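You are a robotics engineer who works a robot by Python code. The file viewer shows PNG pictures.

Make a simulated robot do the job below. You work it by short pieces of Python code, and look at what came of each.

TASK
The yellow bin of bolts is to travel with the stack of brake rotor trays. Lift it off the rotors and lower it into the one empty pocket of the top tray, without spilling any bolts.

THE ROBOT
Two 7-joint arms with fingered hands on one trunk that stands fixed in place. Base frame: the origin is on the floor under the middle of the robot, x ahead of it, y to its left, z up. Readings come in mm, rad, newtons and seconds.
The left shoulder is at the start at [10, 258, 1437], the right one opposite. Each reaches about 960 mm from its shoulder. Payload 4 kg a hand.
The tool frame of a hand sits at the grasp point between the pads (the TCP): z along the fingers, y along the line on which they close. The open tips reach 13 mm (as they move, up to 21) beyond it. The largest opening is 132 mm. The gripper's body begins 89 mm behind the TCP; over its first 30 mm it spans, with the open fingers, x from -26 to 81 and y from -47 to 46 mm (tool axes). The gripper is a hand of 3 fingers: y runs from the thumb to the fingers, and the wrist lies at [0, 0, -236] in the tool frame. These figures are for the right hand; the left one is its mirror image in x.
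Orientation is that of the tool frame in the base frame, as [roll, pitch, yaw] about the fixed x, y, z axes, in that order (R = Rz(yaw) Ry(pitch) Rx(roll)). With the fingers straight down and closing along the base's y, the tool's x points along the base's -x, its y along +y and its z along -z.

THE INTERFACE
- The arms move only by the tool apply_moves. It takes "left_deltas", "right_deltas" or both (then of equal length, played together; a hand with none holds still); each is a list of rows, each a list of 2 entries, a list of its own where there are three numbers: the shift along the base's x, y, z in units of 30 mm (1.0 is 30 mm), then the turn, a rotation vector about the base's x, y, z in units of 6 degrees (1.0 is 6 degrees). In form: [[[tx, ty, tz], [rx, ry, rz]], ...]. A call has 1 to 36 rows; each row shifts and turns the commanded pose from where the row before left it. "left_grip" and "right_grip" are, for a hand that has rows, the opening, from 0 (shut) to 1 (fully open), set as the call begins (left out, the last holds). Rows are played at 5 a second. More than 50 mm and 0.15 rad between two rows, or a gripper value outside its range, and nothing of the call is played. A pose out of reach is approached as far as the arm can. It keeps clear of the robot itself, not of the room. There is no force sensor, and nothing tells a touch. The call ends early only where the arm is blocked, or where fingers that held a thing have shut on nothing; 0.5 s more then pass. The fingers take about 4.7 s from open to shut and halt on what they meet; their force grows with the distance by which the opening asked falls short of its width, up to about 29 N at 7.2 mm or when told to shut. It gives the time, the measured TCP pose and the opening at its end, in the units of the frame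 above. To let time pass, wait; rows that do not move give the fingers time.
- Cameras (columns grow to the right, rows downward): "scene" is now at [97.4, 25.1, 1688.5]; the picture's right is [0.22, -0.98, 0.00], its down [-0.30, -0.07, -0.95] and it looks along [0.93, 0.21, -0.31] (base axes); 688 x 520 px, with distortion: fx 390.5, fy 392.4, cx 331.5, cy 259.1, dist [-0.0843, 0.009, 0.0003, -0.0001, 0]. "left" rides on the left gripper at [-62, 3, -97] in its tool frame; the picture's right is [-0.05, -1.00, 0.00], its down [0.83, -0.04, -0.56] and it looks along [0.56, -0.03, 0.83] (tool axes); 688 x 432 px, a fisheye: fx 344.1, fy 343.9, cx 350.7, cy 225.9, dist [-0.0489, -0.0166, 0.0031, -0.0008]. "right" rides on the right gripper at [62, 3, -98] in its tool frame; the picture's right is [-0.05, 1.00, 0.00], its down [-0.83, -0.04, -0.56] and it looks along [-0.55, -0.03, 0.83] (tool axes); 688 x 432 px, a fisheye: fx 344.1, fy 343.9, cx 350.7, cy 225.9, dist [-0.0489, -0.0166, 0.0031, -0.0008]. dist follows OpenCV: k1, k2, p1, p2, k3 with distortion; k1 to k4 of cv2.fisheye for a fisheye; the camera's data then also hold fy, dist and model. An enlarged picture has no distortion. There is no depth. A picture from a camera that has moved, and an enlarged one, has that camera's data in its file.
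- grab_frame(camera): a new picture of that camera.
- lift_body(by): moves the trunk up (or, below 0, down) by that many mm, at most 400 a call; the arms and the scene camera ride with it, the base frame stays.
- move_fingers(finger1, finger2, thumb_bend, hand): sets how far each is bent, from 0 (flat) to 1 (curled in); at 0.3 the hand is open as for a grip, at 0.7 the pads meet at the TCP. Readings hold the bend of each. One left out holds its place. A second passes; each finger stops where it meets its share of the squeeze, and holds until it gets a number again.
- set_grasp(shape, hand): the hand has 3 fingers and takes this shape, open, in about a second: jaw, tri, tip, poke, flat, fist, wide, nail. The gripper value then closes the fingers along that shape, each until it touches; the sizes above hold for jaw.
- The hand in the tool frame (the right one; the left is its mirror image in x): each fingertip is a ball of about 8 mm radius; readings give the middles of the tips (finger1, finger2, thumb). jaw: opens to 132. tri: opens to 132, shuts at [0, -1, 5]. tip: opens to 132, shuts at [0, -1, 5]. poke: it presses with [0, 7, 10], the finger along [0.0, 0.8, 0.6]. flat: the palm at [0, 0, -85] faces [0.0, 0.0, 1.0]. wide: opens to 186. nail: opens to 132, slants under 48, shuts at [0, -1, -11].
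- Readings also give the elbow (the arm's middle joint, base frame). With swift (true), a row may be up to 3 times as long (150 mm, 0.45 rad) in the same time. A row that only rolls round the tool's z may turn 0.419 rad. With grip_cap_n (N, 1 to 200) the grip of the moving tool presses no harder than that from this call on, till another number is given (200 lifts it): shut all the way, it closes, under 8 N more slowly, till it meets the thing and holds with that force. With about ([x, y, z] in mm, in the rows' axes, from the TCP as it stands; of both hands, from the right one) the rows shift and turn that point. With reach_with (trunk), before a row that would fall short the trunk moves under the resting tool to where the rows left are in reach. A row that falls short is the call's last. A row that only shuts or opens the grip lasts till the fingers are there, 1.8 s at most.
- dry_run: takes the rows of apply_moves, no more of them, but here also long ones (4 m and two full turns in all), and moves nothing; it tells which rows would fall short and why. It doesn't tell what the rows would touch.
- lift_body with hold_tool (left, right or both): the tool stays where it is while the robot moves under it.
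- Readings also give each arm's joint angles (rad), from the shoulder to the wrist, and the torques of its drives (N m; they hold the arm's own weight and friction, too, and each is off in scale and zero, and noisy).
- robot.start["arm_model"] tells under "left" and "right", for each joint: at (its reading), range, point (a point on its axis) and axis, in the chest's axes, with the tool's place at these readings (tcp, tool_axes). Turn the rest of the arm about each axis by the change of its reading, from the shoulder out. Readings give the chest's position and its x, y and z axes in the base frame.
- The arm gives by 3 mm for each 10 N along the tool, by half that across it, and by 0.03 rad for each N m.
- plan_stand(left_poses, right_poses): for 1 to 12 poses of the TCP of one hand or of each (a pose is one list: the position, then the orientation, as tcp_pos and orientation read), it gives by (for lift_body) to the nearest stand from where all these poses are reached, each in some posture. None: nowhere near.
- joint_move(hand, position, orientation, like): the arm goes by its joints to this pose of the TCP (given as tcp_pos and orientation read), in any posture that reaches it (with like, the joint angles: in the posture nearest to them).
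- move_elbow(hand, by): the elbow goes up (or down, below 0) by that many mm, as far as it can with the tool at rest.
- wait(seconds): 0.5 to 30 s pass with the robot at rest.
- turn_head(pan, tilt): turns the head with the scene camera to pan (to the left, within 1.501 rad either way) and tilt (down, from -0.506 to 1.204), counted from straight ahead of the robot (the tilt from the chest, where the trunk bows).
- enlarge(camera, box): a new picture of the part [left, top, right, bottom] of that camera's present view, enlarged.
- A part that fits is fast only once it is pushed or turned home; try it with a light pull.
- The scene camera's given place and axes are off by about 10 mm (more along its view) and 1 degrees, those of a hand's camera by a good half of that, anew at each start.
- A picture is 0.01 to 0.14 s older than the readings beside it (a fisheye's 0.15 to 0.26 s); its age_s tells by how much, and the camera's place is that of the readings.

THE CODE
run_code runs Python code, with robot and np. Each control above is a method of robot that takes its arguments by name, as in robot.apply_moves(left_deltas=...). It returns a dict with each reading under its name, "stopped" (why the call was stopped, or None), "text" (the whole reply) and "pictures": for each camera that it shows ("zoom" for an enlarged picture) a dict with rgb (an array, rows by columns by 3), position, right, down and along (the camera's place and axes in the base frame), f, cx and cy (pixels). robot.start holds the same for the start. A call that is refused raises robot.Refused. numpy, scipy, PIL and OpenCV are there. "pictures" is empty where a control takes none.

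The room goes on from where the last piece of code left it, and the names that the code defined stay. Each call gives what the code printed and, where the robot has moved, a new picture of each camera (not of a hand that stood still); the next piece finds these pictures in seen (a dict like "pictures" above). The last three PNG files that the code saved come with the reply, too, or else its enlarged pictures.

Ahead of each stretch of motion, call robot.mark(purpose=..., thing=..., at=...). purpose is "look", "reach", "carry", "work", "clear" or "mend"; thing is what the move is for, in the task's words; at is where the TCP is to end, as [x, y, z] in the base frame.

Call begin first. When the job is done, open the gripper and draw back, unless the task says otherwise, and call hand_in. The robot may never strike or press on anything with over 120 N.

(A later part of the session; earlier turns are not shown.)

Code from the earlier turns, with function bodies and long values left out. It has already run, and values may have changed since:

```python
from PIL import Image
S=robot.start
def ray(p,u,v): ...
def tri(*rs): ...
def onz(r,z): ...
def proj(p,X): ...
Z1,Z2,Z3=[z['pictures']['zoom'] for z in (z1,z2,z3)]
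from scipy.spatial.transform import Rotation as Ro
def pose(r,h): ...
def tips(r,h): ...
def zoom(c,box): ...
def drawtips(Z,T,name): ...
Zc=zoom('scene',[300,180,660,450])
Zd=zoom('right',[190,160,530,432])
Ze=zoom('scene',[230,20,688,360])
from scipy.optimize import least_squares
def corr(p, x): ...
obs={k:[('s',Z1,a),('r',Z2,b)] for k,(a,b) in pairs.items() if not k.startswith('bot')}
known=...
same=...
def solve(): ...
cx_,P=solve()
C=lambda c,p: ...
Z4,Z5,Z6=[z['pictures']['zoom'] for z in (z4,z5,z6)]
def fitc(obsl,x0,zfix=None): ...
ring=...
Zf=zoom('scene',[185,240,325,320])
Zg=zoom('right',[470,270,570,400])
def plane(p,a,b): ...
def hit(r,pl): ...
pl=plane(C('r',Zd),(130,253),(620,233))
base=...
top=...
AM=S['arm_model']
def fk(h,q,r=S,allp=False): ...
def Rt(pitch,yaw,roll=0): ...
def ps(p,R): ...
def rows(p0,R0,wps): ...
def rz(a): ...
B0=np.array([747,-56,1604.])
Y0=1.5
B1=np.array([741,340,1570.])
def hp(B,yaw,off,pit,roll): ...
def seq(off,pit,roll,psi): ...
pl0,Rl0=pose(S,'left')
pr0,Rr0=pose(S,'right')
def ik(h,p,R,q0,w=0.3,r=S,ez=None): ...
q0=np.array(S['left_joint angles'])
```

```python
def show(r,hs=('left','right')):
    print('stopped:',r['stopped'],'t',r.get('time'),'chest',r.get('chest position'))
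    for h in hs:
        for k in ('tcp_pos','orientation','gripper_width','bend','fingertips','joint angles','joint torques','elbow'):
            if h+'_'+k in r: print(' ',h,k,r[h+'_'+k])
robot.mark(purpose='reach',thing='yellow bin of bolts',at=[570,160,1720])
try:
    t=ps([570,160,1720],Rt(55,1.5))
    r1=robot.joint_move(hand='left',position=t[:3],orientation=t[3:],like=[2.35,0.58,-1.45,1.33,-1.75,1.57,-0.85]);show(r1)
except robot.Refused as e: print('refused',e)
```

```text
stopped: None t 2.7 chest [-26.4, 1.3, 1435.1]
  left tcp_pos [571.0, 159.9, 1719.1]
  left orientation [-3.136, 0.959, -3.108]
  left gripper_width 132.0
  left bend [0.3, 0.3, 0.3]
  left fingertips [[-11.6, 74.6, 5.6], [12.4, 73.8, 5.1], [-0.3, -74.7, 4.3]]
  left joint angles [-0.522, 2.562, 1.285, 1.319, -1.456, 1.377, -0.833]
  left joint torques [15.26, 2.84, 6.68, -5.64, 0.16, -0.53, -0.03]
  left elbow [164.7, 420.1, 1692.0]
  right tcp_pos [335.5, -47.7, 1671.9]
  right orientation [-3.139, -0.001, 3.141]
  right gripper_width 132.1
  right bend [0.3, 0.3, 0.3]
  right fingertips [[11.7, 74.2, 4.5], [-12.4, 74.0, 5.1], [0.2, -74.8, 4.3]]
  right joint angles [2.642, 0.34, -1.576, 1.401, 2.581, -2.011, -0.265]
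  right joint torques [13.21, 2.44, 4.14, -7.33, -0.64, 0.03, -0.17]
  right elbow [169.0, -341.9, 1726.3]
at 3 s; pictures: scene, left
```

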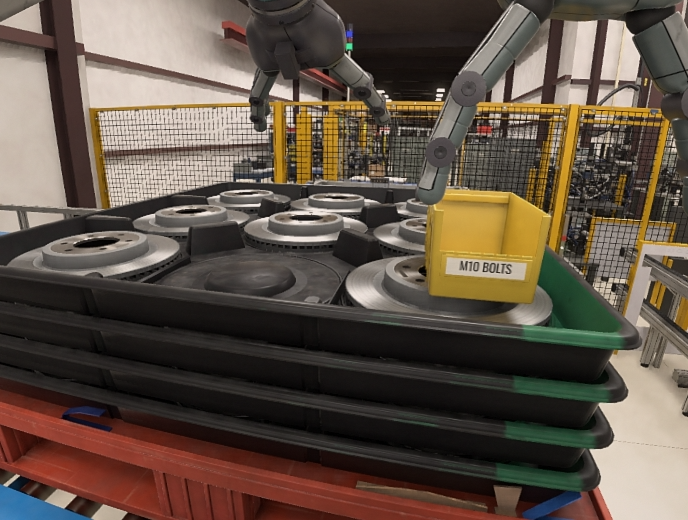

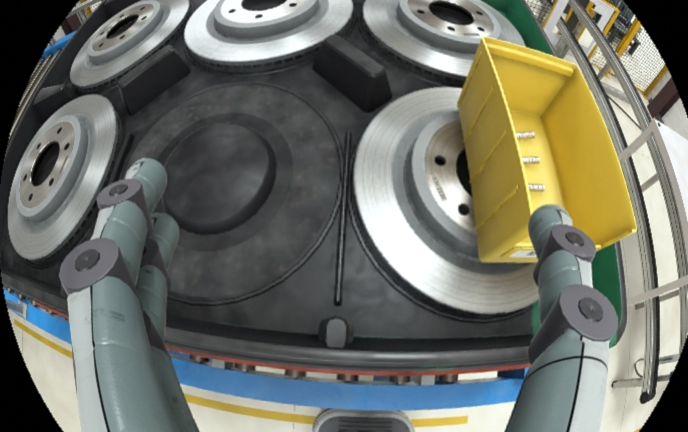

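```python
PL1=seen['left'];PS1=seen['scene']
La=zoom('left',[420,20,660,290]);Lb=zoom('left',[110,30,400,360]);Sa=zoom('scene',[230,0,410,140])
drawtips(C('s',Sa),tips(r1,'left'),'a.png');Image.fromarray(La['rgb']).save('b.png');Image.fromarray(Lb['rgb']).save('c.png')
for k in ('top front left','top front right','top rear right','h1','h2'): print(k,proj(C('l',La),P[k]).round(1))
```

```text
a.png [ 580.1  234.8 1725.1] [[148.1 416.8]]
a.png [ 565.9  233.5 1705.8] [[138.  472.2]]
a.png [ 576.9   85.3 1717.1] [[559.8 440.1]]
top front left [[252.8 595.2]]
top front right [[420.7 604.3]]
top rear right [[344.9 423.5]]
h1 [[163.1 548.3]]
h2 [[182.6 589.7]]
at 3 s; pictures: a.png, b.png, c.png
```

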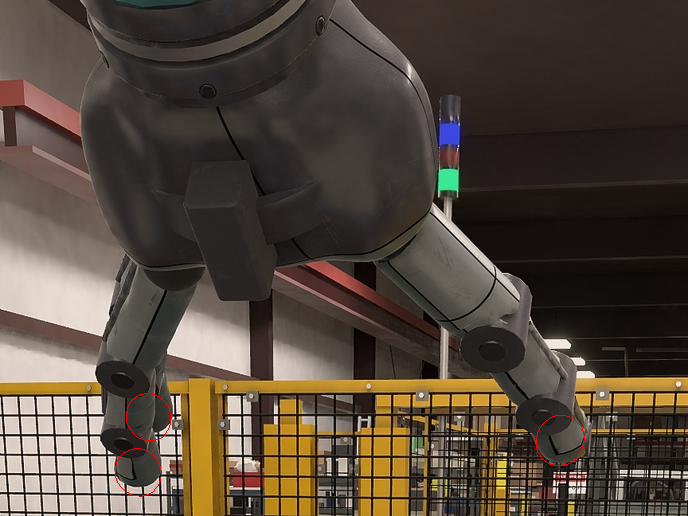

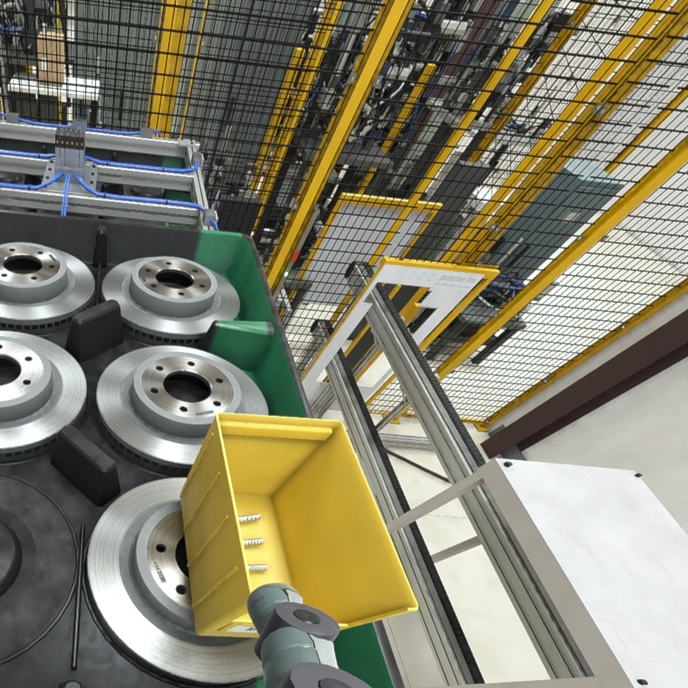

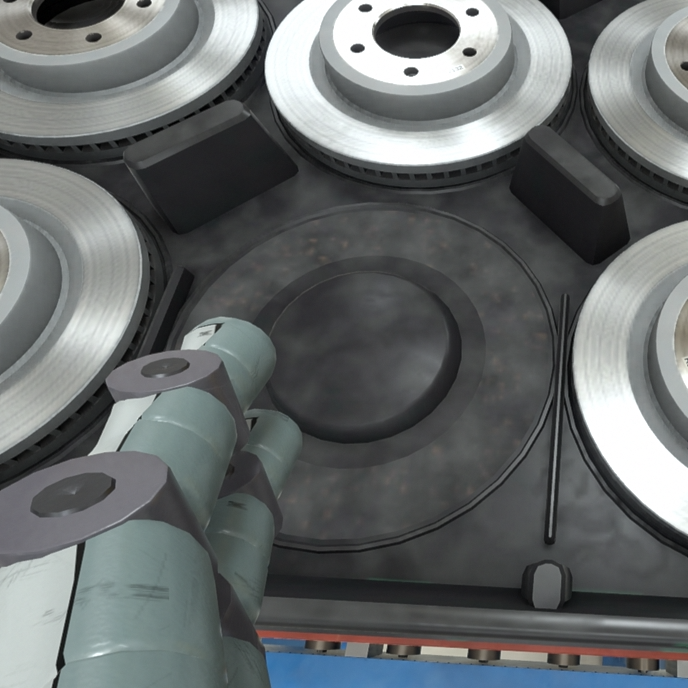

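```python
t1=tips(r1,'left')
known+=[('s',Sa,(138,465),t1[1]),('s',Sa,(561,441),t1[2])]
obs['top front right'].append(('l',La,(416,608)))
obs['top rear right'].append(('l',La,(341,420)))
obs['top rear left']=[('l',La,(217,414)),('r',Zd,(425,630))]
obs['h1'].append(('l',La,(161,548)));obs['h2'].append(('l',La,(181,589)))
obs['lampG'].append(('l',La,(288,274)))
obs['divider']=[('s',Z4,(547,87)),('r',Z5,(93,297)),('l',Lb,(566,294))]
obs['post']=[('s',Z3,(539,218)),('r',Z5,(131,358)),('l',Lb,(510,191))]
obs['post2']=[('s',Z3,(311,200)),('l',Lb,(298,171))]
same.append(('top rear left','top rear right'))
cx_,P=solve()
baseL=[(C('l',Lb),[(461,350),(452,385),(425,418),(385,438),(345,443),(305,433),(450,305),(410,274)])]
base=[(C('s',Zf),[(98,280),(103,303),(549,255),(545,275),(520,300),(470,325),(415,339)]),(C('r',Zg),[(305,280),(310,255),(308,310),(330,340),(335,225)])]
print('dome base',fitc(base+baseL,[740,335,1430,80]))
top=[(C('s',Zf),[(128,240),(150,210),(220,182),(320,166),(420,170),(490,190),(522,225),(490,262),(400,291),(300,297),(200,287),(140,262)]),(C('l',Lb),[(445,340),(436,380),(405,411),(350,428),(370,273),(425,295)])]
print('dome top',fitc(top,[740,335,1445,80]))
p,R=pose(r1,'left')
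for uv in [(245,300),(215,205),(215,162),(208,92)]:
    print('block',(R.T@(hit(ray(C('s',Sa),*uv),(p,R[:,1]))-p)).round(1))
# least misalignment reachable in present branch
qn=np.array(r1['left_joint angles']);lo,hi=np.array(AM['left']['range']).T
for x in (680,747):
    def res(q):
        pp,RR=fk('left',q); return np.concatenate([pp-[x,19,1584],30*(RR[:,1]-[0,1,0])])
    l2=lo.copy();l2[1]=1.7
    s=least_squares(res,np.clip(qn,l2+.01,hi-.01),bounds=(l2,hi));print(x,s.x.round(2),np.degrees(np.arccos(fk('left',s.x)[1][1,1])))
```

```text
cost 29.430833508876436 74
[[ 0.0087 -0.01   -0.0176 -6.2397 -5.6464 -2.1696]
 [-0.0084 -0.0024 -0.0108  1.9421 -0.7155  6.6096]
 [-0.008   0.0076 -0.0029 -1.5033 -0.7317  5.7266]]
top front right [ 630.6 -131.6 1605.7] [2.  1.4 1.3]
top front left [ 628.2   15.1 1605. ] [3.  1.1 1.4]
label TL [ 626.8   -6.7 1540.7] [3.5 1.1 2. ]
label TR [ 630.7 -111.5 1540.7] [3.7 1.6 2. ]
label BL [ 625.8   -6.7 1517.4] [3.5 1.2 2.1]
label BR [ 629.6 -111.8 1517.4] [3.6 1.6 2.2]
lip L [ 628.2    3.3 1549.7] [3.5 1.1 1.9]
lip R [ 632.2 -121.8 1549.7] [3.7 1.6 2. ]
in R [ 631.8 -121.8 1605.1] [4.8 1.7 2. ]
in L [ 627.3    4.2 1604.7] [4.  1.1 1.8]
lampG [ 3347.6 -1086.1   905.3] [132.9  49.6  35.9]
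h1 [ 750.4   50.5 1482.8] [2.6 1.3 2. ]
h2 [ 688.9   26.1 1482.6] [2.2 1.2 1.8]
top rear right [ 862.7 -127.3 1605.5] [3.6 1.9 1.5]
top rear left [ 850.7   22.2 1607.5] [3.1 1.5 1.6]
divider [ 806.2  162.2 1447. ] [3.2 1.5 2.5]
post [ 938.4  228.7 1434.6] [5.2 2.2 3.4]
post2 [ 941.1  449.6 1433.7] [6.1 4.5 4.3]
dome base (array([ 739.6,  340.5, 1430.5,   88.1]), np.float64(2.6))
dome top (array([ 734. ,  337.1, 1448.4,   75.3]), np.float64(3.0))
block [  41.1   -0.  -105. ]
block [  39.4   -0.  -133.9]
block [  31.2    0.  -138.7]
block [  22.2    0.  -149.8]
680 [-1.15  2.57  1.55  1.75 -2.78  0.95 -0.13] 13.803366906127843
747 [-1.15  2.57  1.46  1.49 -2.76  0.44 -0.16] 27.576604998268287
at 3 s; pictures: none, as the robot has not moved
```

```python
from scipy.optimize import minimize
pn,Rn=fk('left',qn)
pre=np.array([680,20,1645.]);Rpre=Rt(52,1.5)
def leg(q,n=11):
    return [fk('left',qn+(q-qn)*t,allp=True) for t in np.linspace(0,1,n)]
def stats(q):
    L=leg(q);Pp=np.array([l[0] for l in L]);a,b=Pp[0],Pp[-1];d=b-a
    tt=np.clip((Pp-a)@d/(d@d+1e-6),0,1);dev=np.linalg.norm(Pp-(a+tt[:,None]*d),axis=1).max()
    sink=min(a[2],b[2])-Pp[:,2].min()
    ln=np.linalg.norm(np.diff(Pp,axis=0),axis=1).sum()+np.linalg.norm(pre-b)
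    rot=sum(Ro.from_matrix(L[i+1][1]@L[i][1].T).magnitude() for i in range(len(L)-1))+Ro.from_matrix(Rpre@L[-1][1].T).magnitude()
    head=min(np.linalg.norm(l[2][5]-[40,0,1690]) for l in L)
    return dev,sink,ln,rot,Pp[:,2].min(),Pp[:,1].min(),head
def cost(q):
    dev,sink,ln,rot,zm,ym,head=stats(q)
    return ln+150*rot+0.2*(max(0,dev-150)**2+max(0,sink-20)**2+max(0,1660-zm)**2+max(0,150-ym)**2+max(0,280-head)**2)
import time
sols=[]
for q2max,q1min in ((1.3,1.2),(1.0,1.5),(0.7,1.8)):
    b=[(l+.12,h-.12) for l,h in zip(lo,hi)];b[1]=(0,q2max);b[0]=(q1min,2.7)
    for st in ([1.5,1.1,-0.6,2.0,-1.5,1.4,-0.8],[2.2,0.9,-1.3,2.2,-1.5,1.0,-0.8]):
        s=minimize(cost,np.clip(st,*np.array(b).T),bounds=b,method='L-BFGS-B',options=dict(maxiter=30))
        p,R,pt=fk('left',s.x,allp=True);sols.append(s.x)
        print(s.x.round(2),round(s.fun),np.round(stats(s.x),1),p.round(),Ro.from_matrix(R).as_euler('xyz').round(2),pt[3].round())
```

```text
[ 1.2   1.3   0.08  2.22 -1.73  1.66 -1.01] 1186 [ 151.5    0.   988.4    1.3 1659.9  159.3  360.7] [ 359.  327. 1660.] [3.05 1.31 2.95] [ 104.  585. 1435.]
[ 1.2   1.3   0.09  2.22 -1.72  1.67 -0.99] 1186 [ 151.5    0.   988.9    1.3 1659.6  159.3  360.3] [ 355.  326. 1660.] [3.12 1.3  3.02] [ 104.  586. 1435.]
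[ 1.5   1.   -1.21  1.72  0.97  1.37 -2.88] 1700 [ 157.9   20.1  864.2    5.5 1702.7  159.3  404.8] [ 438.  273. 1777.] [-0.01  0.6  -2.39] [ 219.  527. 1434.]
[ 1.5   1.    0.28  2.08 -1.88  1.89 -1.25] 1495 [ 155.9    0.  1201.4    1.9 1722.7  159.3  404.8] [ 275.  373. 1783.] [0.66 1.5  0.51] [ 188.  548. 1455.]
[ 1.8   0.7  -0.31  2.07  0.13  1.89  0.25] 2209 [ 156.2    0.  1475.1    4.8 1659.5  159.3  382.8] [ -30.  301. 1659.] [-2.61 -0.38  2.43] [ 263.  469. 1527.]
[ 1.8   0.7  -0.24  2.05  0.1   1.89  0.5 ] 2214 [ 157.5    0.  1488.3    4.8 1659.5  159.3  404.8] [ -35.  308. 1659.] [-2.65 -0.41  2.67] [ 261.  471. 1527.]
at 3 s; pictures: none, as the robot has not moved
```

```python
for x,pit in ((690,50),(690,60),(690,75),(690,90)):
  for dz in (0,50):
    def res(q):
        pp,RR=fk('left',q); return np.concatenate([pp-[x,19,1584+dz],10*(RR[:,1]-[0,1,0]),200*(RR[:,0]-Rt(pit,0)[:,0])])
    l2=lo+.03;l2[1]=1.7
    s=least_squares(res,np.clip(qn,l2+.01,hi-.04),bounds=(l2,hi-.03));print(x,pit,dz,s.x.round(2),np.degrees(np.arccos(fk('left',s.x)[1][1,1])).round())
def cost(q):
    dev,sink,ln,rot,zm,ym,head=stats(q)
    return ln+150*rot+0.2*(max(0,dev-150)**2+max(0,sink-20)**2+max(0,1600-zm)**2+max(0,150-ym)**2+max(0,280-head)**2)
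sols=[]
for q2max,q1min in ((1.35,1.2),(1.35,0.8),(1.4,0.5)):
    b=[(l+.12,h-.12) for l,h in zip(lo,hi)];b[1]=(0,q2max);b[0]=(q1min,2.7)
    s=minimize(cost,np.clip([1.2,1.3,0.08,2.2,-1.7,1.66,-1],*np.array(b).T),bounds=b,method='L-BFGS-B',options=dict(maxiter=40))
    p,R,pt=fk('left',s.x,allp=True);sols.append(s.x)
    print(s.x.round(2),round(s.fun),np.round(stats(s.x),1),p.round(),R[:,2].round(2),R[:,1].round(2),pt[3].round(),pt[5].round())
    print([l[0].round().tolist() for l in leg(s.x,6)])
```

```text
690 50 0 [-1.12  2.54  1.33  1.2  -0.53  0.69 -1.74] 53.0
690 50 50 [-1.11  2.54  1.38  1.17 -0.47  0.72 -1.78] 57.0
690 60 0 [-1.12  2.54  1.47  1.27 -1.13  0.65 -1.35] 40.0
690 60 50 [-1.1   2.54  1.41  1.2  -0.67  0.64 -1.74] 51.0
690 75 0 [-1.12  2.54  1.58  1.48 -1.97  0.7  -0.71] 25.0
690 75 50 [-1.1   2.54  1.58  1.36 -1.65  0.61 -1.04] 32.0
690 90 0 [-1.12  2.54  1.25  1.81  0.22 -0.8  -2.96] 19.0
690 90 50 [-1.12  2.54  1.63  1.56 -2.37  0.69 -0.49] 23.0
[ 1.2   1.35  0.04  2.21 -1.7   1.61 -0.98] 1168 [ 151.7    0.   975.1    1.3 1654.   159.3  361.7] [ 363.  324. 1654.] [ 0.95 -0.1  -0.28] [0.1  0.99 0.01] [  90.  589. 1440.] [ 138.  347. 1721.]
[[568.0, 159.0, 1723.0], [498.0, 314.0, 1767.0], [427.0, 421.0, 1754.0], [387.0, 457.0, 1707.0], [376.0, 420.0, 1667.0], [363.0, 324.0, 1654.0]]
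[ 0.8   1.35  0.29  2.28 -1.68  1.41 -0.97] 1048 [ 150.4    0.   867.1    1.2 1618.3  159.3  367.1] [ 387.  294. 1618.] [ 0.94 -0.21 -0.27] [ 0.21  0.98 -0.05] [  78.  591. 1413.] [ 165.  345. 1681.]
[[568.0, 159.0, 1723.0], [517.0, 289.0, 1747.0], [464.0, 379.0, 1729.0], [428.0, 411.0, 1684.0], [409.0, 379.0, 1642.0], [387.0, 294.0, 1618.0]]
[ 0.5   1.4   0.47  2.26 -1.64  1.22 -1.01] 956 [ 128.1    0.   781.6    1.2 1609.9  159.3  387.7] [ 409.  290. 1610.] [ 0.93 -0.28 -0.25] [ 0.27  0.96 -0.09] [  56.  595. 1412.] [ 190.  357. 1668.]
[[568.0, 159.0, 1723.0], [531.0, 269.0, 1736.0], [491.0, 346.0, 1717.0], [459.0, 377.0, 1678.0], [436.0, 356.0, 1637.0], [409.0, 290.0, 1610.0]]
at 3 s; pictures: none, as the robot has not moved
```

```python
qm=np.array([0.95,1.33,0.2,2.25,-1.69,1.49,-0.98]);print(np.round(stats(qm),1))
p,R=fk('left',qm,r1);t=ps(p,R);print(t)
robot.mark(purpose='reach',thing='yellow bin of bolts',at=t[:3])
try:
    r2=robot.joint_move(hand='left',position=t[:3],orientation=t[3:],like=[float(v) for v in qm]);show(r2)
except robot.Refused as e: print('refused',e)
B0=np.array([743,-55.3,1605.5]);Y0=1.5;B1=np.array([739,340,1571.])
pl0,Rl0=pose(r2,'left');pr0,Rr0=pose(r2,'right')
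for lp,lx,pit,psi in [(52,0,70,25),(52,0,70,20),(52,0,72,15),(55,0,70,20),(50,-10,70,20)]:
    L=seq([lx,74,-21],lp,0,psi);Rr=seq([-58,-74,-25],pit,0,psi)
    print(lp,lx,pit,psi,robot.dry_run(left_deltas=rows(pl0,Rl0,L),right_deltas=rows(pr0,Rr0,Rr))['text'])
```

```text
[ 153.4    0.   908.8    1.3 1632.8  159.3  366.9]
[381.7530279137233, 304.53073009513275, 1631.2923628596407, -3.011677169831132, 1.2954880773221764, 3.0838598993754793]
stopped: None t 7.0 chest [-28.7, 2.2, 1434.8]
  left tcp_pos [380.7, 303.0, 1631.0]
  left orientation [-3.008, 1.294, 3.091]
  left gripper_width 132.0
  left bend [0.3, 0.3, 0.3]
  left fingertips [[-11.6, 74.6, 5.6], [12.4, 73.8, 5.1], [-0.3, -74.7, 4.3]]
  left joint angles [0.934, 2.553, -0.353, 2.334, -0.607, 0.396, -1.562]
  left joint torques [-2.1, 5.42, 4.92, -7.63, 0.92, -0.95, -0.02]
  left elbow [-194.2, 456.8, 1626.0]
  right tcp_pos [335.4, -46.2, 1670.9]
  right orientation [-3.139, 0.0, 3.141]
  right gripper_width 132.1
  right bend [0.3, 0.3, 0.3]
  right fingertips [[11.7, 74.2, 4.5], [-12.4, 74.0, 5.1], [0.2, -74.8, 4.3]]
  right joint angles [2.641, 0.339, -1.576, 1.398, 2.58, -2.011, -0.269]
  right joint torques [12.91, 2.44, 4.51, -7.52, -0.77, 0.05, -0.11]
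  right elbow [167.5, -341.4, 1728.4]
52 0 70 25 every row is in reach
left fingertips at the last pose, as now bent (base frame): [[688.0, 481.0, 1557.0], [675.0, 474.0, 1538.0], [743.0, 342.0, 1548.0]]
right fingertips at the last pose, as now bent (base frame): [[686.0, 313.0, 1535.0], [693.0, 316.0, 1558.0], [752.0, 179.0, 1547.0]]
52 0 70 20 every row is in reach
left fingertips at the last pose, as now bent (base frame): [[700.0, 485.0, 1557.0], [686.0, 480.0, 1538.0], [743.0, 342.0, 1548.0]]
right fingertips at the last pose, as now bent (base frame): [[684.0, 317.0, 1535.0], [692.0, 320.0, 1558.0], [739.0, 178.0, 1547.0]]
52 0 72 15 every row is in reach
left fingertips at the last pose, as now bent (base frame): [[713.0, 487.0, 1557.0], [699.0, 484.0, 1538.0], [743.0, 341.0, 1548.0]]
right fingertips at the last pose, as now bent (base frame): [[683.0, 322.0, 1535.0], [690.0, 324.0, 1558.0], [725.0, 179.0, 1547.0]]
55 0 70 20 every row is in reach
left fingertips at the last pose, as now bent (base frame): [[700.0, 484.0, 1557.0], [687.0, 480.0, 1538.0], [743.0, 342.0, 1548.0]]
right fingertips at the last pose, as now bent (base frame): [[684.0, 317.0, 1535.0], [692.0, 320.0, 1558.0], [739.0, 178.0, 1547.0]]
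50 -10 70 20 every row is in reach
left fingertips at the last pose, as now bent (base frame): [[691.0, 481.0, 1556.0], [677.0, 476.0, 1538.0], [734.0, 338.0, 1548.0]]
right fingertips at the last pose, as now bent (base frame): [[684.0, 317.0, 1535.0], [692.0, 320.0, 1558.0], [739.0, 178.0, 1547.0]]
at 7 s; pictures: scene, left
```

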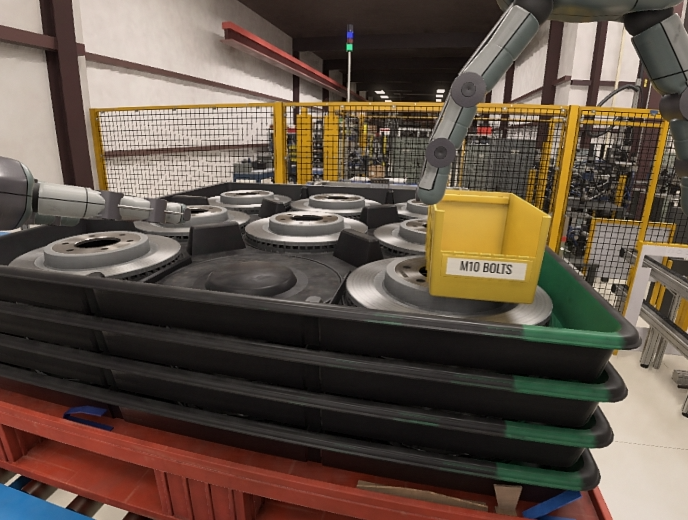

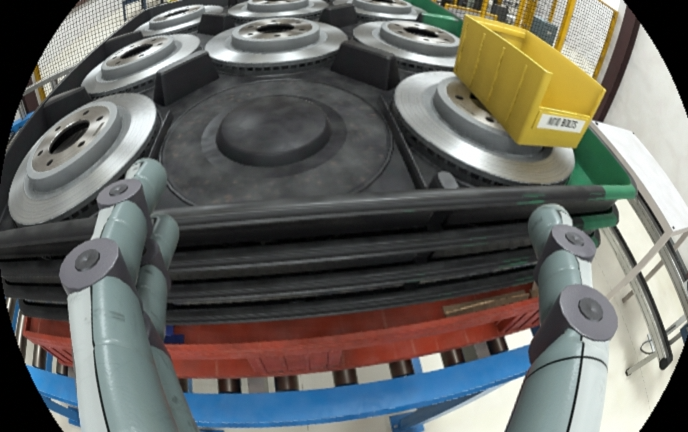

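```python
from scipy.spatial.transform import Slerp
PL2=seen['left']
Lc=zoom('left',[440,0,620,160])
def ease(n,a=0.25):
    t=(np.arange(n)+.5)/n;v=np.minimum(1,np.minimum(t,1-t)/a);return np.cumsum(v)/v.sum()
def path(a,b,n,arch=(0,0,0)):
    sl=Slerp([0,1],Ro.from_matrix([a[1],b[1]]))
    return [(a[0]+(b[0]-a[0])*s+np.array(arch)*4*s*(1-s),sl(min(s,1)).as_matrix()) for s in ease(n)]
LP,RP,PSI=52,70,18
offL=[0,74,-21];offR=[-58,-74,-25]
L=seq(offL,LP,0,PSI);Rr=seq(offR,RP,0,PSI)
for n in (16,20):
    wl=path((pl0,Rl0),L[0],n,(0,0,15));wr=path((pr0,Rr0),Rr[0],n)
    print(n,robot.dry_run(left_deltas=rows(pl0,Rl0,wl+L[1:]),right_deltas=rows(pr0,Rr0,wr+Rr[1:]))['text'])
print(L[0][0],Rr[0][0])
for k in ('top front left','top front right','top rear right','top rear left','label TL','label BR'): print(k,proj(C('l',Lc),P[k]).round(1))
```

```text
16 every row is in reach
left fingertips at the last pose, as now bent (base frame): [[705.0, 486.0, 1557.0], [691.0, 482.0, 1538.0], [743.0, 342.0, 1548.0]]
right fingertips at the last pose, as now bent (base frame): [[684.0, 320.0, 1535.0], [692.0, 322.0, 1558.0], [733.0, 179.0, 1547.0]]
20 every row is in reach
left fingertips at the last pose, as now bent (base frame): [[705.0, 486.0, 1557.0], [691.0, 481.0, 1538.0], [743.0, 341.0, 1548.0]]
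right fingertips at the last pose, as now bent (base frame): [[683.0, 319.0, 1535.0], [691.0, 321.0, 1557.0], [733.0, 178.0, 1546.0]]
[ 670.16624084   16.81814754 1639.90953278] [ 602.41361428 -133.00675071 1611.2818129 ]
top front left [[241.7 434.5]]
top front right [[425.7 439.7]]
top rear right [[218.3 338.9]]
top rear left [[ 80.8 328.7]]
label TL [[211.2 533. ]]
label BR [[306.1 559.3]]
at 7 s; pictures: scene, 043_zoom.png
```

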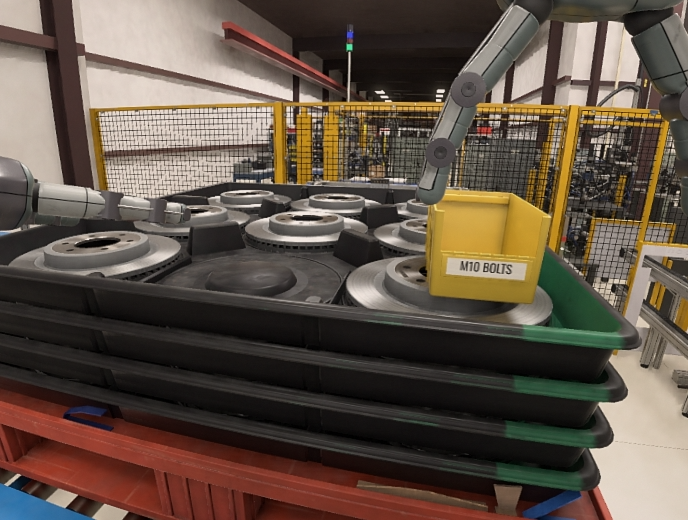

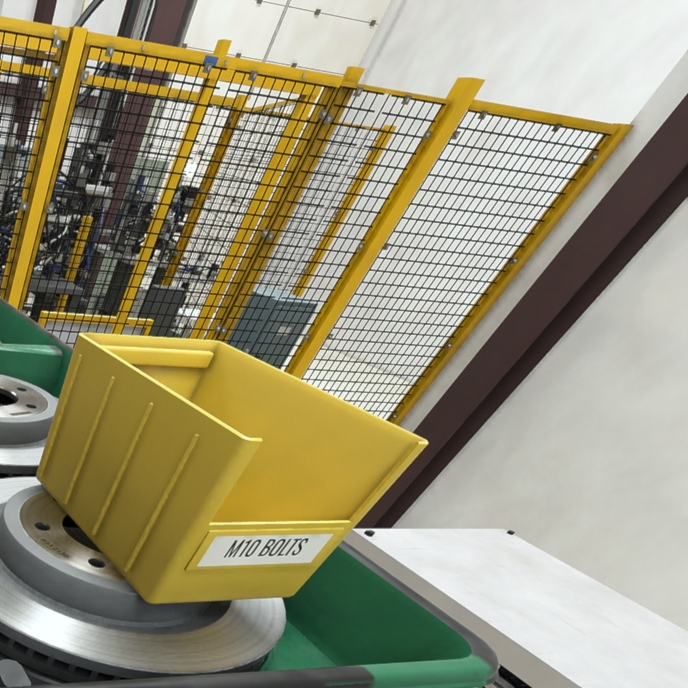

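```python
n=16
wl=path((pl0,Rl0),L[0],n,(0,0,15));wr=path((pr0,Rr0),Rr[0],n)
robot.mark(purpose='reach',thing='yellow bin of bolts',at=[float(v) for v in L[1][0]])
r3=robot.apply_moves(left_deltas=rows(pl0,Rl0,wl),right_deltas=rows(pr0,Rr0,wr),left_grip=0.38,right_grip=0.38);show(r3)
```

```text
stopped: None t 14.4 chest [-24.9, -0.2, 1435.7]
  left tcp_pos [669.9, 19.6, 1639.5]
  left orientation [3.141, 0.907, -3.124]
  left gripper_width 48.7
  left bend [0.55, 0.55, 0.56]
  left fingertips [[-11.6, 33.5, 5.3], [12.5, 33.2, 4.2], [-0.1, -34.3, 4.9]]
  left joint angles [2.009, 0.178, -1.133, 1.002, -2.155, 1.595, -0.845]
  left joint torques [21.52, 1.27, 7.6, -0.66, 0.1, -0.52, -0.08]
  left elbow [311.1, 290.7, 1594.5]
  right tcp_pos [601.8, -134.3, 1613.0]
  right orientation [3.132, 1.223, -3.124]
  right gripper_width 50.5
  right bend [0.55, 0.55, 0.55]
  right fingertips [[11.8, 32.3, 4.7], [-12.4, 33.2, 4.9], [-0.3, -34.1, 4.0]]
  right joint angles [2.51, 0.745, -2.018, 2.086, 1.03, -1.122, -0.07]
  right joint torques [16.11, -3.25, 7.51, -6.77, -0.9, 0.1, -0.11]
  right elbow [181.4, -466.1, 1648.6]
at 14 s; pictures: scene, right, left
```

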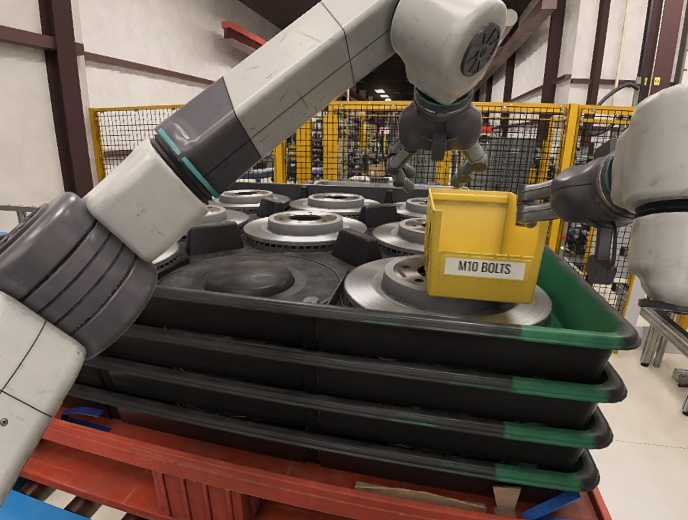

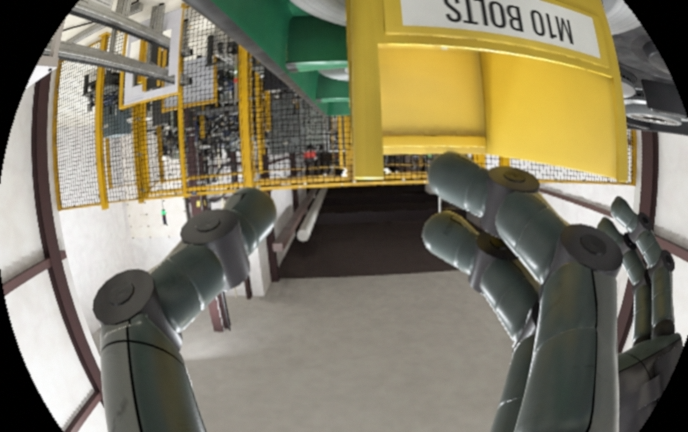

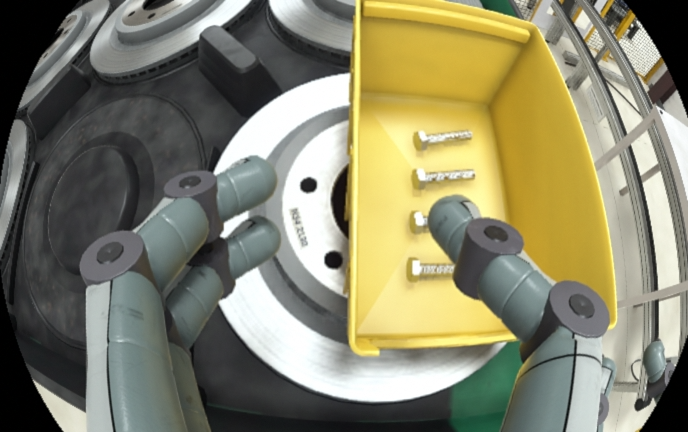

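```python
PL3,PR3,PS3=seen['left'],seen['right'],seen['scene']
obs['top front left']+=[('l',Lc,(246,439)),('l',PL3,(351,354)),('r',PR3,(629,178))]
obs['top front right']+=[('l',Lc,(428,442)),('r',PR3,(354,179))]
obs['top rear right']+=[('l',Lc,(219,340)),('l',PL3,(536,25))]
obs['top rear left']+=[('l',Lc,(80,332))]
obs['in L']+=[('l',PL3,(379,354))]
obs['in R']+=[('r',PR3,(382,179))]
obs['lip R']+=[('r',PR3,(379,43))]
obs['label TR']+=[('r',PR3,(401,26))];obs['label TL']+=[('r',PR3,(600,58))]
obs['h1']+=[('l',PL3,(309,185))];obs['h2']+=[('l',PL3,(333,260))]
cx_,P=solve()
for uv in [(358,10),(356,100),(355,200),(354,330)]: print('left wall',onz(ray(C('l',PL3),*uv),P['top front left'][2]))
Sb=zoom('scene',[480,130,688,320])
p,R=pose(r3,'right')
for uv in [(588,280),(612,282),(615,255)]:
    X=hit(ray(C('s',PS3),*uv),(p,R[:,1]));print('cam',X-p,(R.T@(X-p)).round(1))
baseL=[(C('l',Lb),[(461,350),(452,385),(425,418),(385,438),(345,443),(305,433),(450,305),(410,274)])]
base=[(C('s',Zf),[(98,280),(103,303),(549,255),(545,275),(520,300),(470,325),(415,339)]),(C('r',Zg),[(305,280),(310,255),(308,310),(330,340),(335,225)])]
print('dome base',fitc(base+baseL,[740,335,1430,80]))
top=[(C('s',Zf),[(128,240),(150,210),(220,182),(320,166),(420,170),(490,190),(522,225),(490,262),(400,291),(300,297),(200,287),(140,262)]),(C('l',Lb),[(445,340),(436,380),(405,411),(350,428),(370,273),(425,295)])]
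print('dome top',fitc(top,[740,335,1445,80]))
```

```text
cost 51.54541243849437 104
[[ 0.0049 -0.013  -0.0159 -5.4659 -6.9404 -1.6381]
 [-0.0042  0.0013 -0.0084  1.9232  0.3845  7.4729]
 [-0.0095  0.0021 -0.0049 -0.7003 -2.6654  7.1759]]
top front right [ 633.4 -131.3 1603.4] [0.7 0.7 0.6]
top front left [ 627.3   15.6 1602.9] [0.5 0.7 0.6]
label TL [ 626.    -5.9 1540.7] [1.  0.9 0.8]
label TR [ 628.9 -110.  1541. ] [1.6 0.7 0.9]
label BL [ 625.8   -5.7 1516.4] [3.  0.9 1.8]
label BR [ 628.9 -110.6 1516.4] [3.1 1.2 1.8]
lip L [ 627.6    4.2 1549. ] [2.3 0.9 1.2]
lip R [ 628.9 -119.4 1549.2] [1.8 0.7 0.9]
in R [ 631.  -120.5 1603.9] [1.2 0.7 0.6]
in L [ 627.4    4.5 1603.8] [0.6 0.7 0.8]
lampG [ 3448.4 -1114.4   861.8] [68.5 27.1 21.3]
h1 [ 753.7   52.1 1479.9] [1.  0.8 1.3]
h2 [ 691.4   27.5 1480.2] [0.8 0.7 1.2]
top rear right [ 866.4 -126.3 1602.4] [1.3 1.  0.9]
top rear left [ 855.4   23.  1604.1] [1.4 0.9 0.9]
divider [ 808.8  164.3 1444.4] [2.1 1.  1.9]
post [ 942.   231.6 1431.3] [3.4 1.3 2.5]
post2 [ 944.9  454.3 1430.5] [5.2 3.5 3.9]
left wall [ 833.    21.8 1602.9]
left wall [ 749.    19.5 1602.9]
left wall [ 692.9   17.4 1602.9]
left wall [ 637.    14.9 1602.9]
cam [-105.1   -2.6  -46.2] [ 79.3   0.  -83.1]
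cam [-150.4   -3.9  -31.5] [  80.9    0.  -130.7]
cam [-144.9   -3.8   -8.7] [  57.6    0.  -133.3]
dome base (array([ 741.3,  343. , 1428.5,   88.3]), np.float64(2.7))
dome top (array([ 735.9,  339.6, 1446.2,   75.4]), np.float64(2.8))
at 14 s; pictures: 049_zoom.png
```

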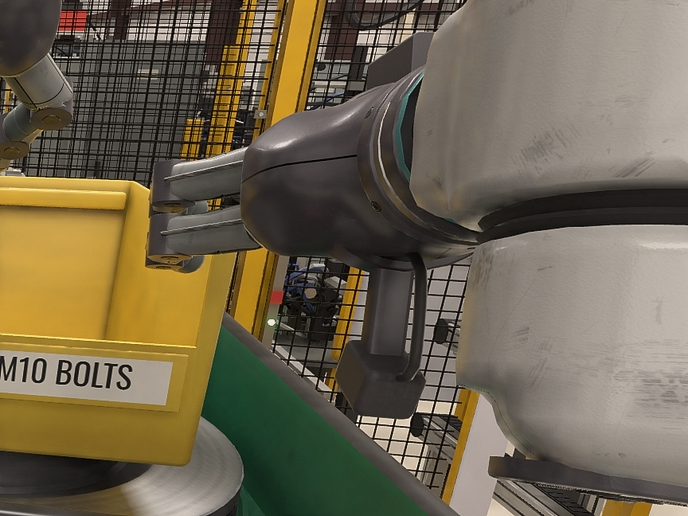

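```python
def axes(h,q,r=S):
    m=AM[h];R=np.eye(3);out=[]
    for i in range(7):
        a=np.array(m['axis'][i]);a=a/np.linalg.norm(a);out.append(R@a)
        R=R@Ro.from_rotvec(a*(q[i]-m['at'][i])).as_matrix()
    return np.array(out)
qr=np.array(r3['right_joint angles']);_,_,pt=fk('right',qr,r3,True);ax=axes('right',qr)
print(pt[5].round(),ax[5].round(2))
X,e=tri(ray(C('s',Sb),620,485),(pt[5],ax[5]));dpl=(X-pt[5])@ax[5];print('plate',X,e,dpl)
print('edge',np.linalg.norm(hit(ray(C('s',Sb),490,475),(X,ax[5]))-X))
cor=np.array([P[k] for k in ('top front left','top front right','top rear right','top rear left')]);print(cor.mean(0))
B0=np.array([744.5,-54.7,1603.]);Y0=1.7;B1=np.array([740,342,1569.])
for pit,psi in [(70,18),(67,20),(65,22),(62,25),(60,25)]:
    Rr=seq(offR,pit,0,psi);L=seq(offL,LP,0,psi)
    print(pit,psi,robot.dry_run(left_deltas=rows(*pose(r3,'left'),L[1:]),right_deltas=rows(*pose(r3,'right'),Rr[1:]))['text'].split('\n')[0])
    for ez in (1480,1540,1600):
        q,e=ik('right',*Rr[-1],qr,ez=ez);_,_,pt=fk('right',q,S,True);a=axes('right',q)[5]
        c=pt[5]+a*dpl;dn=np.array([0,0,-1.])+a*a[2];dn/=np.linalg.norm(dn)
        print('   ',q.round(2),round(e,1),'elbow',pt[3].round(),'wrist',pt[5].round(),'plate',c.round(),'low',(c+45*dn).round())
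```

```text
[ 379. -142. 1694.] [ 0.34 -0.06  0.94]
plate [ 346.6 -134.9 1602. ] [1.7, 1.7] -97.8102769753069
edge 172.79890045946473
[ 745.59629951  -54.75344613 1603.21414981]
70 18 every row is in reach
    [ 1.68 -0.33 -1.29  0.9   0.5  -1.09 -0.52] 0.0 elbow [ 319. -121. 1480.] wrist [ 496.  185. 1625.] plate [ 454.  222. 1545.] low [ 482.  198. 1519.]
    [ 1.91 -0.26 -1.66  0.96  0.83 -0.97 -0.31] 0.0 elbow [ 314. -141. 1540.] wrist [ 496.  185. 1625.] plate [ 457.  204. 1537.] low [ 494.  186. 1517.]
    [ 2.15 -0.29 -2.04  1.01  1.16 -0.77 -0.13] 0.0 elbow [ 283. -133. 1600.] wrist [ 496.  185. 1625.] plate [ 461.  187. 1534.] low [ 503.  185. 1517.]
67 20 every row is in reach
    [ 1.67 -0.35 -1.21  0.86  0.53 -1.09 -0.63] 0.0 elbow [ 316. -114. 1480.] wrist [ 506.  178. 1636.] plate [ 458.  222. 1564.] low [ 483.  199. 1533.]
    [ 1.9  -0.27 -1.62  0.92  0.91 -0.96 -0.42] 0.0 elbow [ 313. -138. 1540.] wrist [ 506.  178. 1636.] plate [ 460.  204. 1554.] low [ 493.  186. 1530.]
    [ 2.15 -0.3  -2.02  0.97  1.28 -0.76 -0.27] 0.0 elbow [ 282. -132. 1600.] wrist [ 506.  178. 1636.] plate [ 463.  190. 1549.] low [ 502.  179. 1529.]
65 22 every row is in reach
    [ 1.67 -0.37 -1.15  0.82  0.56 -1.09 -0.72] 0.0 elbow [ 314. -109. 1480.] wrist [ 515.  171. 1644.] plate [ 462.  220. 1577.] low [ 485.  199. 1544.]
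    [ 1.9  -0.27 -1.59  0.89  0.97 -0.95 -0.51] 0.0 elbow [ 312. -137. 1540.] wrist [ 515.  171. 1644.] plate [ 464.  203. 1567.] low [ 494.  184. 1539.]
    [ 2.15 -0.3  -2.01  0.93  1.37 -0.73 -0.38] 0.0 elbow [ 282. -131. 1600.] wrist [ 515.  171. 1644.] plate [ 466.  190. 1561.] low [ 502.  177. 1537.]
62 25 right hand would fall short: row 4 (row 4: the arm would meet the robot's body; short by 9.0 mm and 0.017 rad; another posture of the arm reaches the last pose; with reach_with the robot looks for a place from which the rows are in reach)
    [ 1.69 -0.39 -1.08  0.75  0.63 -1.09 -0.85] 0.8 elbow [ 310. -103. 1487.] wrist [ 529.  162. 1654.] plate [ 471.  215. 1597.] low [ 490.  198. 1561.]
    [ 1.9  -0.29 -1.54  0.82  1.06 -0.94 -0.67] 0.0 elbow [ 309. -131. 1540.] wrist [ 530.  162. 1655.] plate [ 471.  202. 1587.] low [ 497.  184. 1555.]
    [ 2.16 -0.32 -2.02  0.85  1.57 -0.71 -0.57] 0.0 elbow [ 278. -124. 1600.] wrist [ 530.  162. 1655.] plate [ 472.  194. 1582.] low [ 502.  178. 1552.]
60 25 right hand would fall short: row 4 (row 4: the arm would meet the robot's body; short by 19.0 mm and 0.017 rad; another posture of the arm reaches the last pose; with reach_with the robot looks for a place from which the rows are in reach)
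    [ 1.73 -0.39 -1.13  0.72  0.72 -1.09 -0.85] 2.4 elbow [ 308. -103. 1498.] wrist [ 532.  162. 1660.] plate [ 472.  215. 1605.] low [ 491.  198. 1568.]
    [ 1.9  -0.33 -1.51  0.75  1.1  -0.97 -0.73] 0.0 elbow [ 304. -119. 1540.] wrist [ 533.  164. 1662.] plate [ 473.  208. 1599.] low [ 496.  191. 1565.]
    [ 2.18 -0.37 -2.06  0.78  1.71 -0.73 -0.66] 0.0 elbow [ 271. -111. 1600.] wrist [ 533.  164. 1662.] plate [ 473.  202. 1595.] low [ 499.  186. 1563.]
at 14 s; pictures: scene
```

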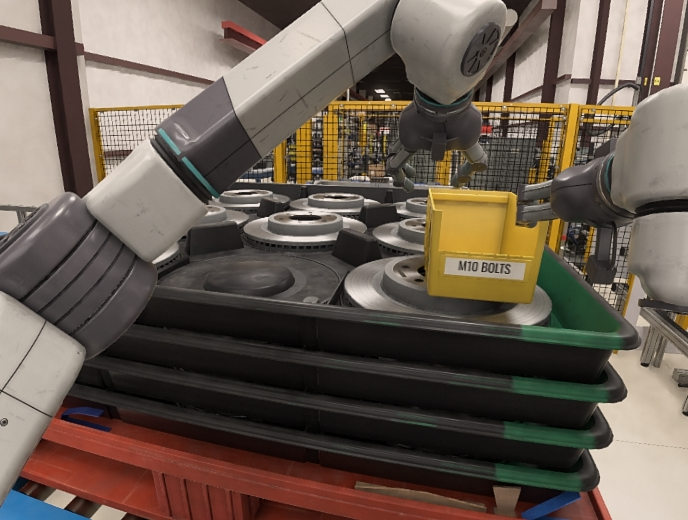

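```python
RP,PSI=67,21
offL=[0,73,-21];offR=[-57,-73.3,-26]
gl=hp(B0,Y0,offL,LP,0);gr=hp(B0,Y0,offR,RP,0);print(gl[0],gr[0])
from scipy.interpolate import splprep,splev
def carry(Ba,ya,Bb,yb,n,top):
    c=[Ba,np.array([Ba[0],Ba[1],top+8]),np.array([(Ba[0]+Bb[0])/2,(Ba[1]+Bb[1])/2,top+8]),np.array([Bb[0],Bb[1],top-8]),Bb]
    from math import comb
    u=np.linspace(0,1,400);Q=sum(comb(4,i)*((u**i)*(1-u)**(4-i))[:,None]*c[i] for i in range(5))
    s=np.r_[0,np.cumsum(np.linalg.norm(np.diff(Q,axis=0),axis=1))];s/=s[-1]
    out=[]
    for e in ease(n,0.35):
        b=np.array([np.interp(e,s,Q[:,k]) for k in range(3)]);f=(b[1]-Ba[1])/(Bb[1]-Ba[1])
        out.append((b,ya+(yb-ya)*f))
    return out
cw=[(B0+[0,0,20],Y0)]+carry(B0+[0,0,20],Y0,B1+[0,0,16],PSI,22,B0[2]+45)
print([b.round().tolist() for b,y in cw])
wl=path(pose(r3,'left'),gl,7);wr=path(pose(r3,'right'),gr,7)
d=robot.dry_run(left_deltas=rows(*pose(r3,'left'),wl+[hp(b,y,offL,LP,0) for b,y in cw]),right_deltas=rows(*pose(r3,'right'),wr+[hp(b,y,offR,RP,0) for b,y in cw]))['text'];print(d)
if d.startswith('every row'):
    robot.mark(purpose='reach',thing='yellow bin of bolts',at=[float(v) for v in gl[0]])
    r4=robot.apply_moves(left_deltas=rows(*pose(r3,'left'),wl),right_deltas=rows(*pose(r3,'right'),wr));show(r4)
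```

```text
[ 742.33436418   18.26786979 1582.        ] [ 689.69962366 -129.65871366 1577.        ]
[[744.0, -55.0, 1623.0], [744.0, -54.0, 1625.0], [744.0, -51.0, 1630.0], [744.0, -43.0, 1634.0], [744.0, -30.0, 1639.0], [744.0, -13.0, 1642.0], [744.0, 7.0, 1645.0], [744.0, 32.0, 1646.0], [743.0, 61.0, 1647.0], [743.0, 91.0, 1647.0], [743.0, 120.0, 1647.0], [742.0, 150.0, 1645.0], [742.0, 179.0, 1643.0], [742.0, 208.0, 1640.0], [741.0, 238.0, 1636.0], [741.0, 266.0, 1630.0], [741.0, 290.0, 1624.0], [740.0, 310.0, 1617.0], [740.0, 325.0, 1609.0], [740.0, 335.0, 1600.0], [740.0, 341.0, 1592.0], [740.0, 342.0, 1587.0], [740.0, 342.0, 1585.0]]
every row is in reach
left fingertips at the last pose, as now bent (base frame): [[714.0, 444.0, 1571.0], [700.0, 439.0, 1552.0], [731.0, 379.0, 1562.0]]
right fingertips at the last pose, as now bent (base frame): [[702.0, 283.0, 1546.0], [710.0, 286.0, 1569.0], [729.0, 222.0, 1558.0]]
stopped: None t 16.3 chest [-24.7, -1.2, 1436.8]
  left tcp_pos [743.3, 17.0, 1584.1]
  left orientation [3.138, 0.906, -3.118]
  left gripper_width 48.7
  left bend [0.55, 0.55, 0.56]
  left fingertips [[-11.6, 33.5, 5.3], [12.5, 33.2, 4.2], [-0.1, -34.3, 4.9]]
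  left joint angles [1.929, 0.103, -1.175, 0.81, -2.204, 1.426, -0.908]
  left joint torques [23.98, 1.8, 6.84, 1.05, 0.15, -0.51, -0.02]
  left elbow [323.3, 264.2, 1568.4]
  right tcp_pos [689.6, -129.5, 1578.6]
  right orientation [-3.137, 1.169, -3.106]
  right gripper_width 50.5
  right bend [0.55, 0.55, 0.55]
  right fingertips [[11.8, 32.3, 4.7], [-12.4, 33.2, 4.9], [-0.3, -34.1, 4.0]]
  right joint angles [2.365, 0.618, -2.049, 1.833, 1.021, -0.997, -0.136]
  right joint torques [19.48, -1.08, 7.43, -6.54, -1.03, 0.05, -0.06]
  right elbow [226.4, -431.8, 1633.8]
at 16 s; pictures: scene, right, left
```

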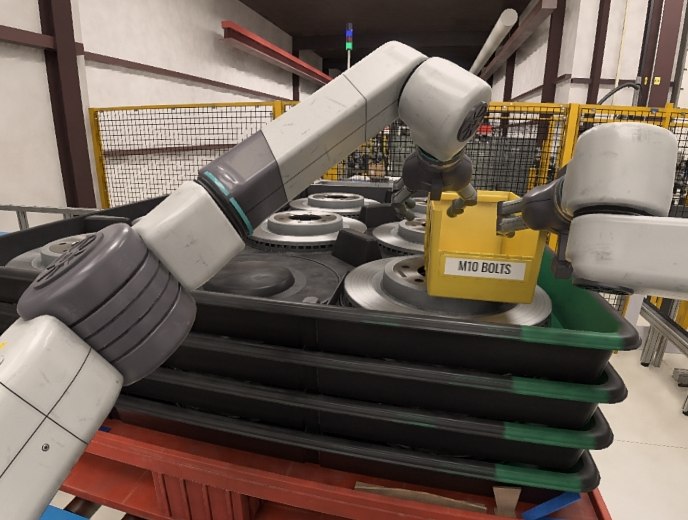

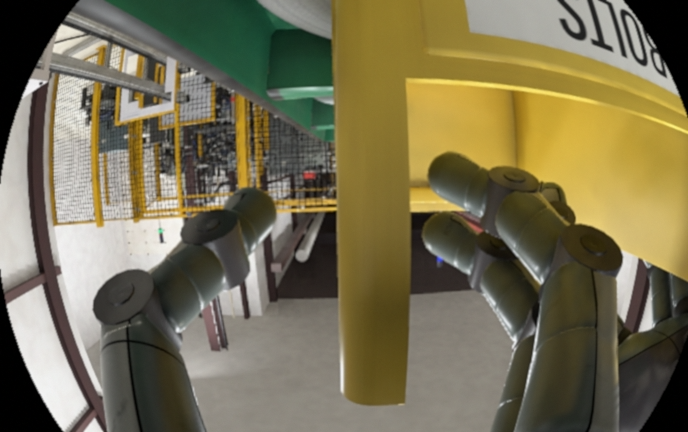

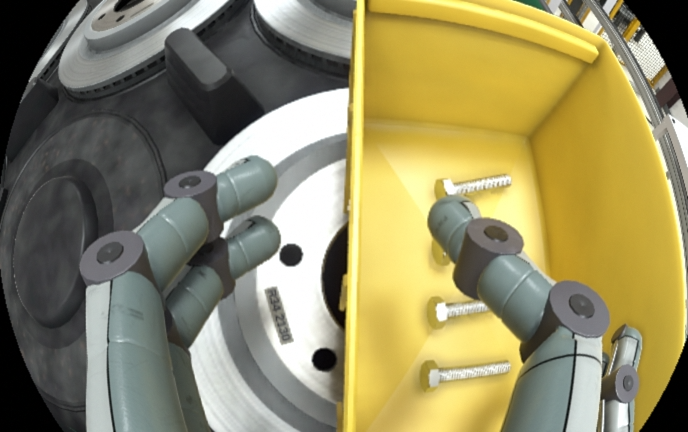

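```python
PL4,PR4,PS4=seen['left'],seen['right'],seen['scene']
Z0=[[0,0,0],[0,0,0]]
r5=robot.apply_moves(left_deltas=[Z0]*2,right_deltas=[Z0]*2,left_grip=0,right_grip=0);show(r5)
```

```text
stopped: None t 19.3 chest [-24.4, -1.5, 1436.8]
  left tcp_pos [742.9, 17.6, 1583.5]
  left orientation [3.136, 0.906, -3.108]
  left gripper_width 0.0
  left bend [0.7, 0.71, 0.71]
  left fingertips [[-11.9, 7.8, 5.1], [11.8, 6.8, 5.4], [0.5, -6.1, 3.3]]
  left joint angles [1.932, 0.094, -1.176, 0.799, -2.21, 1.429, -0.902]
  left joint torques [24.56, 2.62, 7.01, 0.54, 0.06, -0.5, -0.06]
  left elbow [323.1, 260.7, 1569.4]
  right tcp_pos [690.1, -129.9, 1578.1]
  right orientation [-3.138, 1.167, -3.107]
  right gripper_width 1.1
  right bend [0.7, 0.71, 0.72]
  right fingertips [[12.2, 7.9, 4.6], [-12.0, 6.9, 3.0], [0.4, -6.3, 3.0]]
  right joint angles [2.365, 0.62, -2.049, 1.833, 1.021, -0.997, -0.136]
  right joint torques [19.75, -0.96, 8.13, -7.24, -1.09, 0.04, -0.09]
  right elbow [226.4, -431.8, 1633.8]
at 19 s; pictures: scene, right, left
```

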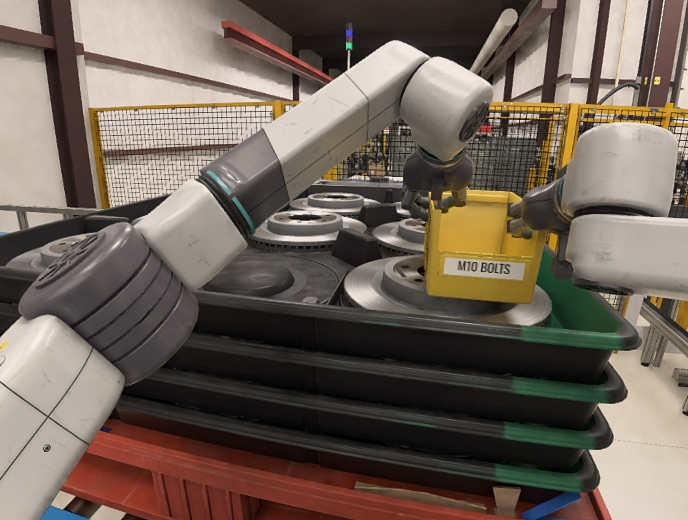

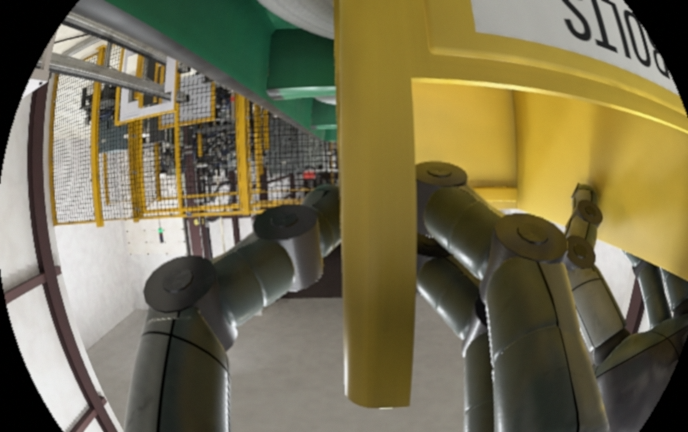

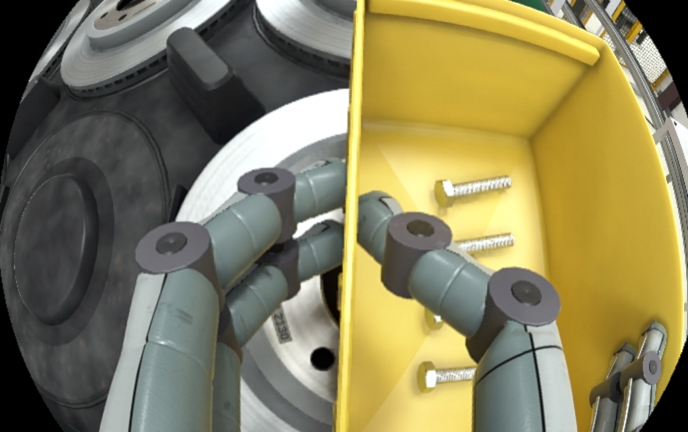

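```python
PL5,PR5,PS5=seen['left'],seen['right'],seen['scene']
def both(B,y,cw,dry=False,**k):
    a=dict(left_deltas=rows(*hp(B,y,offL,LP,0),[hp(b,yy,offL,LP,0) for b,yy in cw]),right_deltas=rows(*hp(B,y,offR,RP,0),[hp(b,yy,offR,RP,0) for b,yy in cw]))
    return robot.dry_run(**a) if dry else robot.apply_moves(**a,**k)
robot.mark(purpose='carry',thing='yellow bin of bolts',at=[float(v) for v in hp(B1,PSI,offL,LP,0)[0]])
r6=both(B0,Y0,[(B0+[0,0,25*e],Y0) for e in ease(5,0.4)]);show(r6)
```

```text
stopped: None t 21.4 chest [-24.8, -1.4, 1436.0]
  left tcp_pos [743.7, 16.2, 1608.7]
  left orientation [-3.14, 0.91, -3.104]
  left gripper_width 0.0
  left bend [0.7, 0.71, 0.71]
  left fingertips [[-11.8, 7.3, 4.9], [11.8, 6.8, 5.4], [0.5, -6.1, 3.3]]
  left joint angles [1.976, 0.059, -1.161, 0.717, -2.199, 1.431, -0.944]
  left joint torques [26.63, 3.06, 6.97, 1.22, -0.03, -0.98, 0.02]
  left elbow [319.9, 249.7, 1583.4]
  right tcp_pos [691.4, -131.0, 1602.1]
  right orientation [-3.142, 1.166, -3.11]
  right gripper_width 1.1
  right bend [0.7, 0.71, 0.72]
  right fingertips [[12.2, 7.9, 4.6], [-12.0, 6.9, 3.0], [0.4, -6.3, 3.0]]
  right joint angles [2.384, 0.604, -2.018, 1.791, 1.084, -1.011, -0.194]
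  right joint torques [20.51, -0.36, 8.28, -7.74, -1.39, 0.07, -0.08]
  right elbow [223.2, -426.3, 1643.2]
at 21 s; pictures: scene, right, left
```

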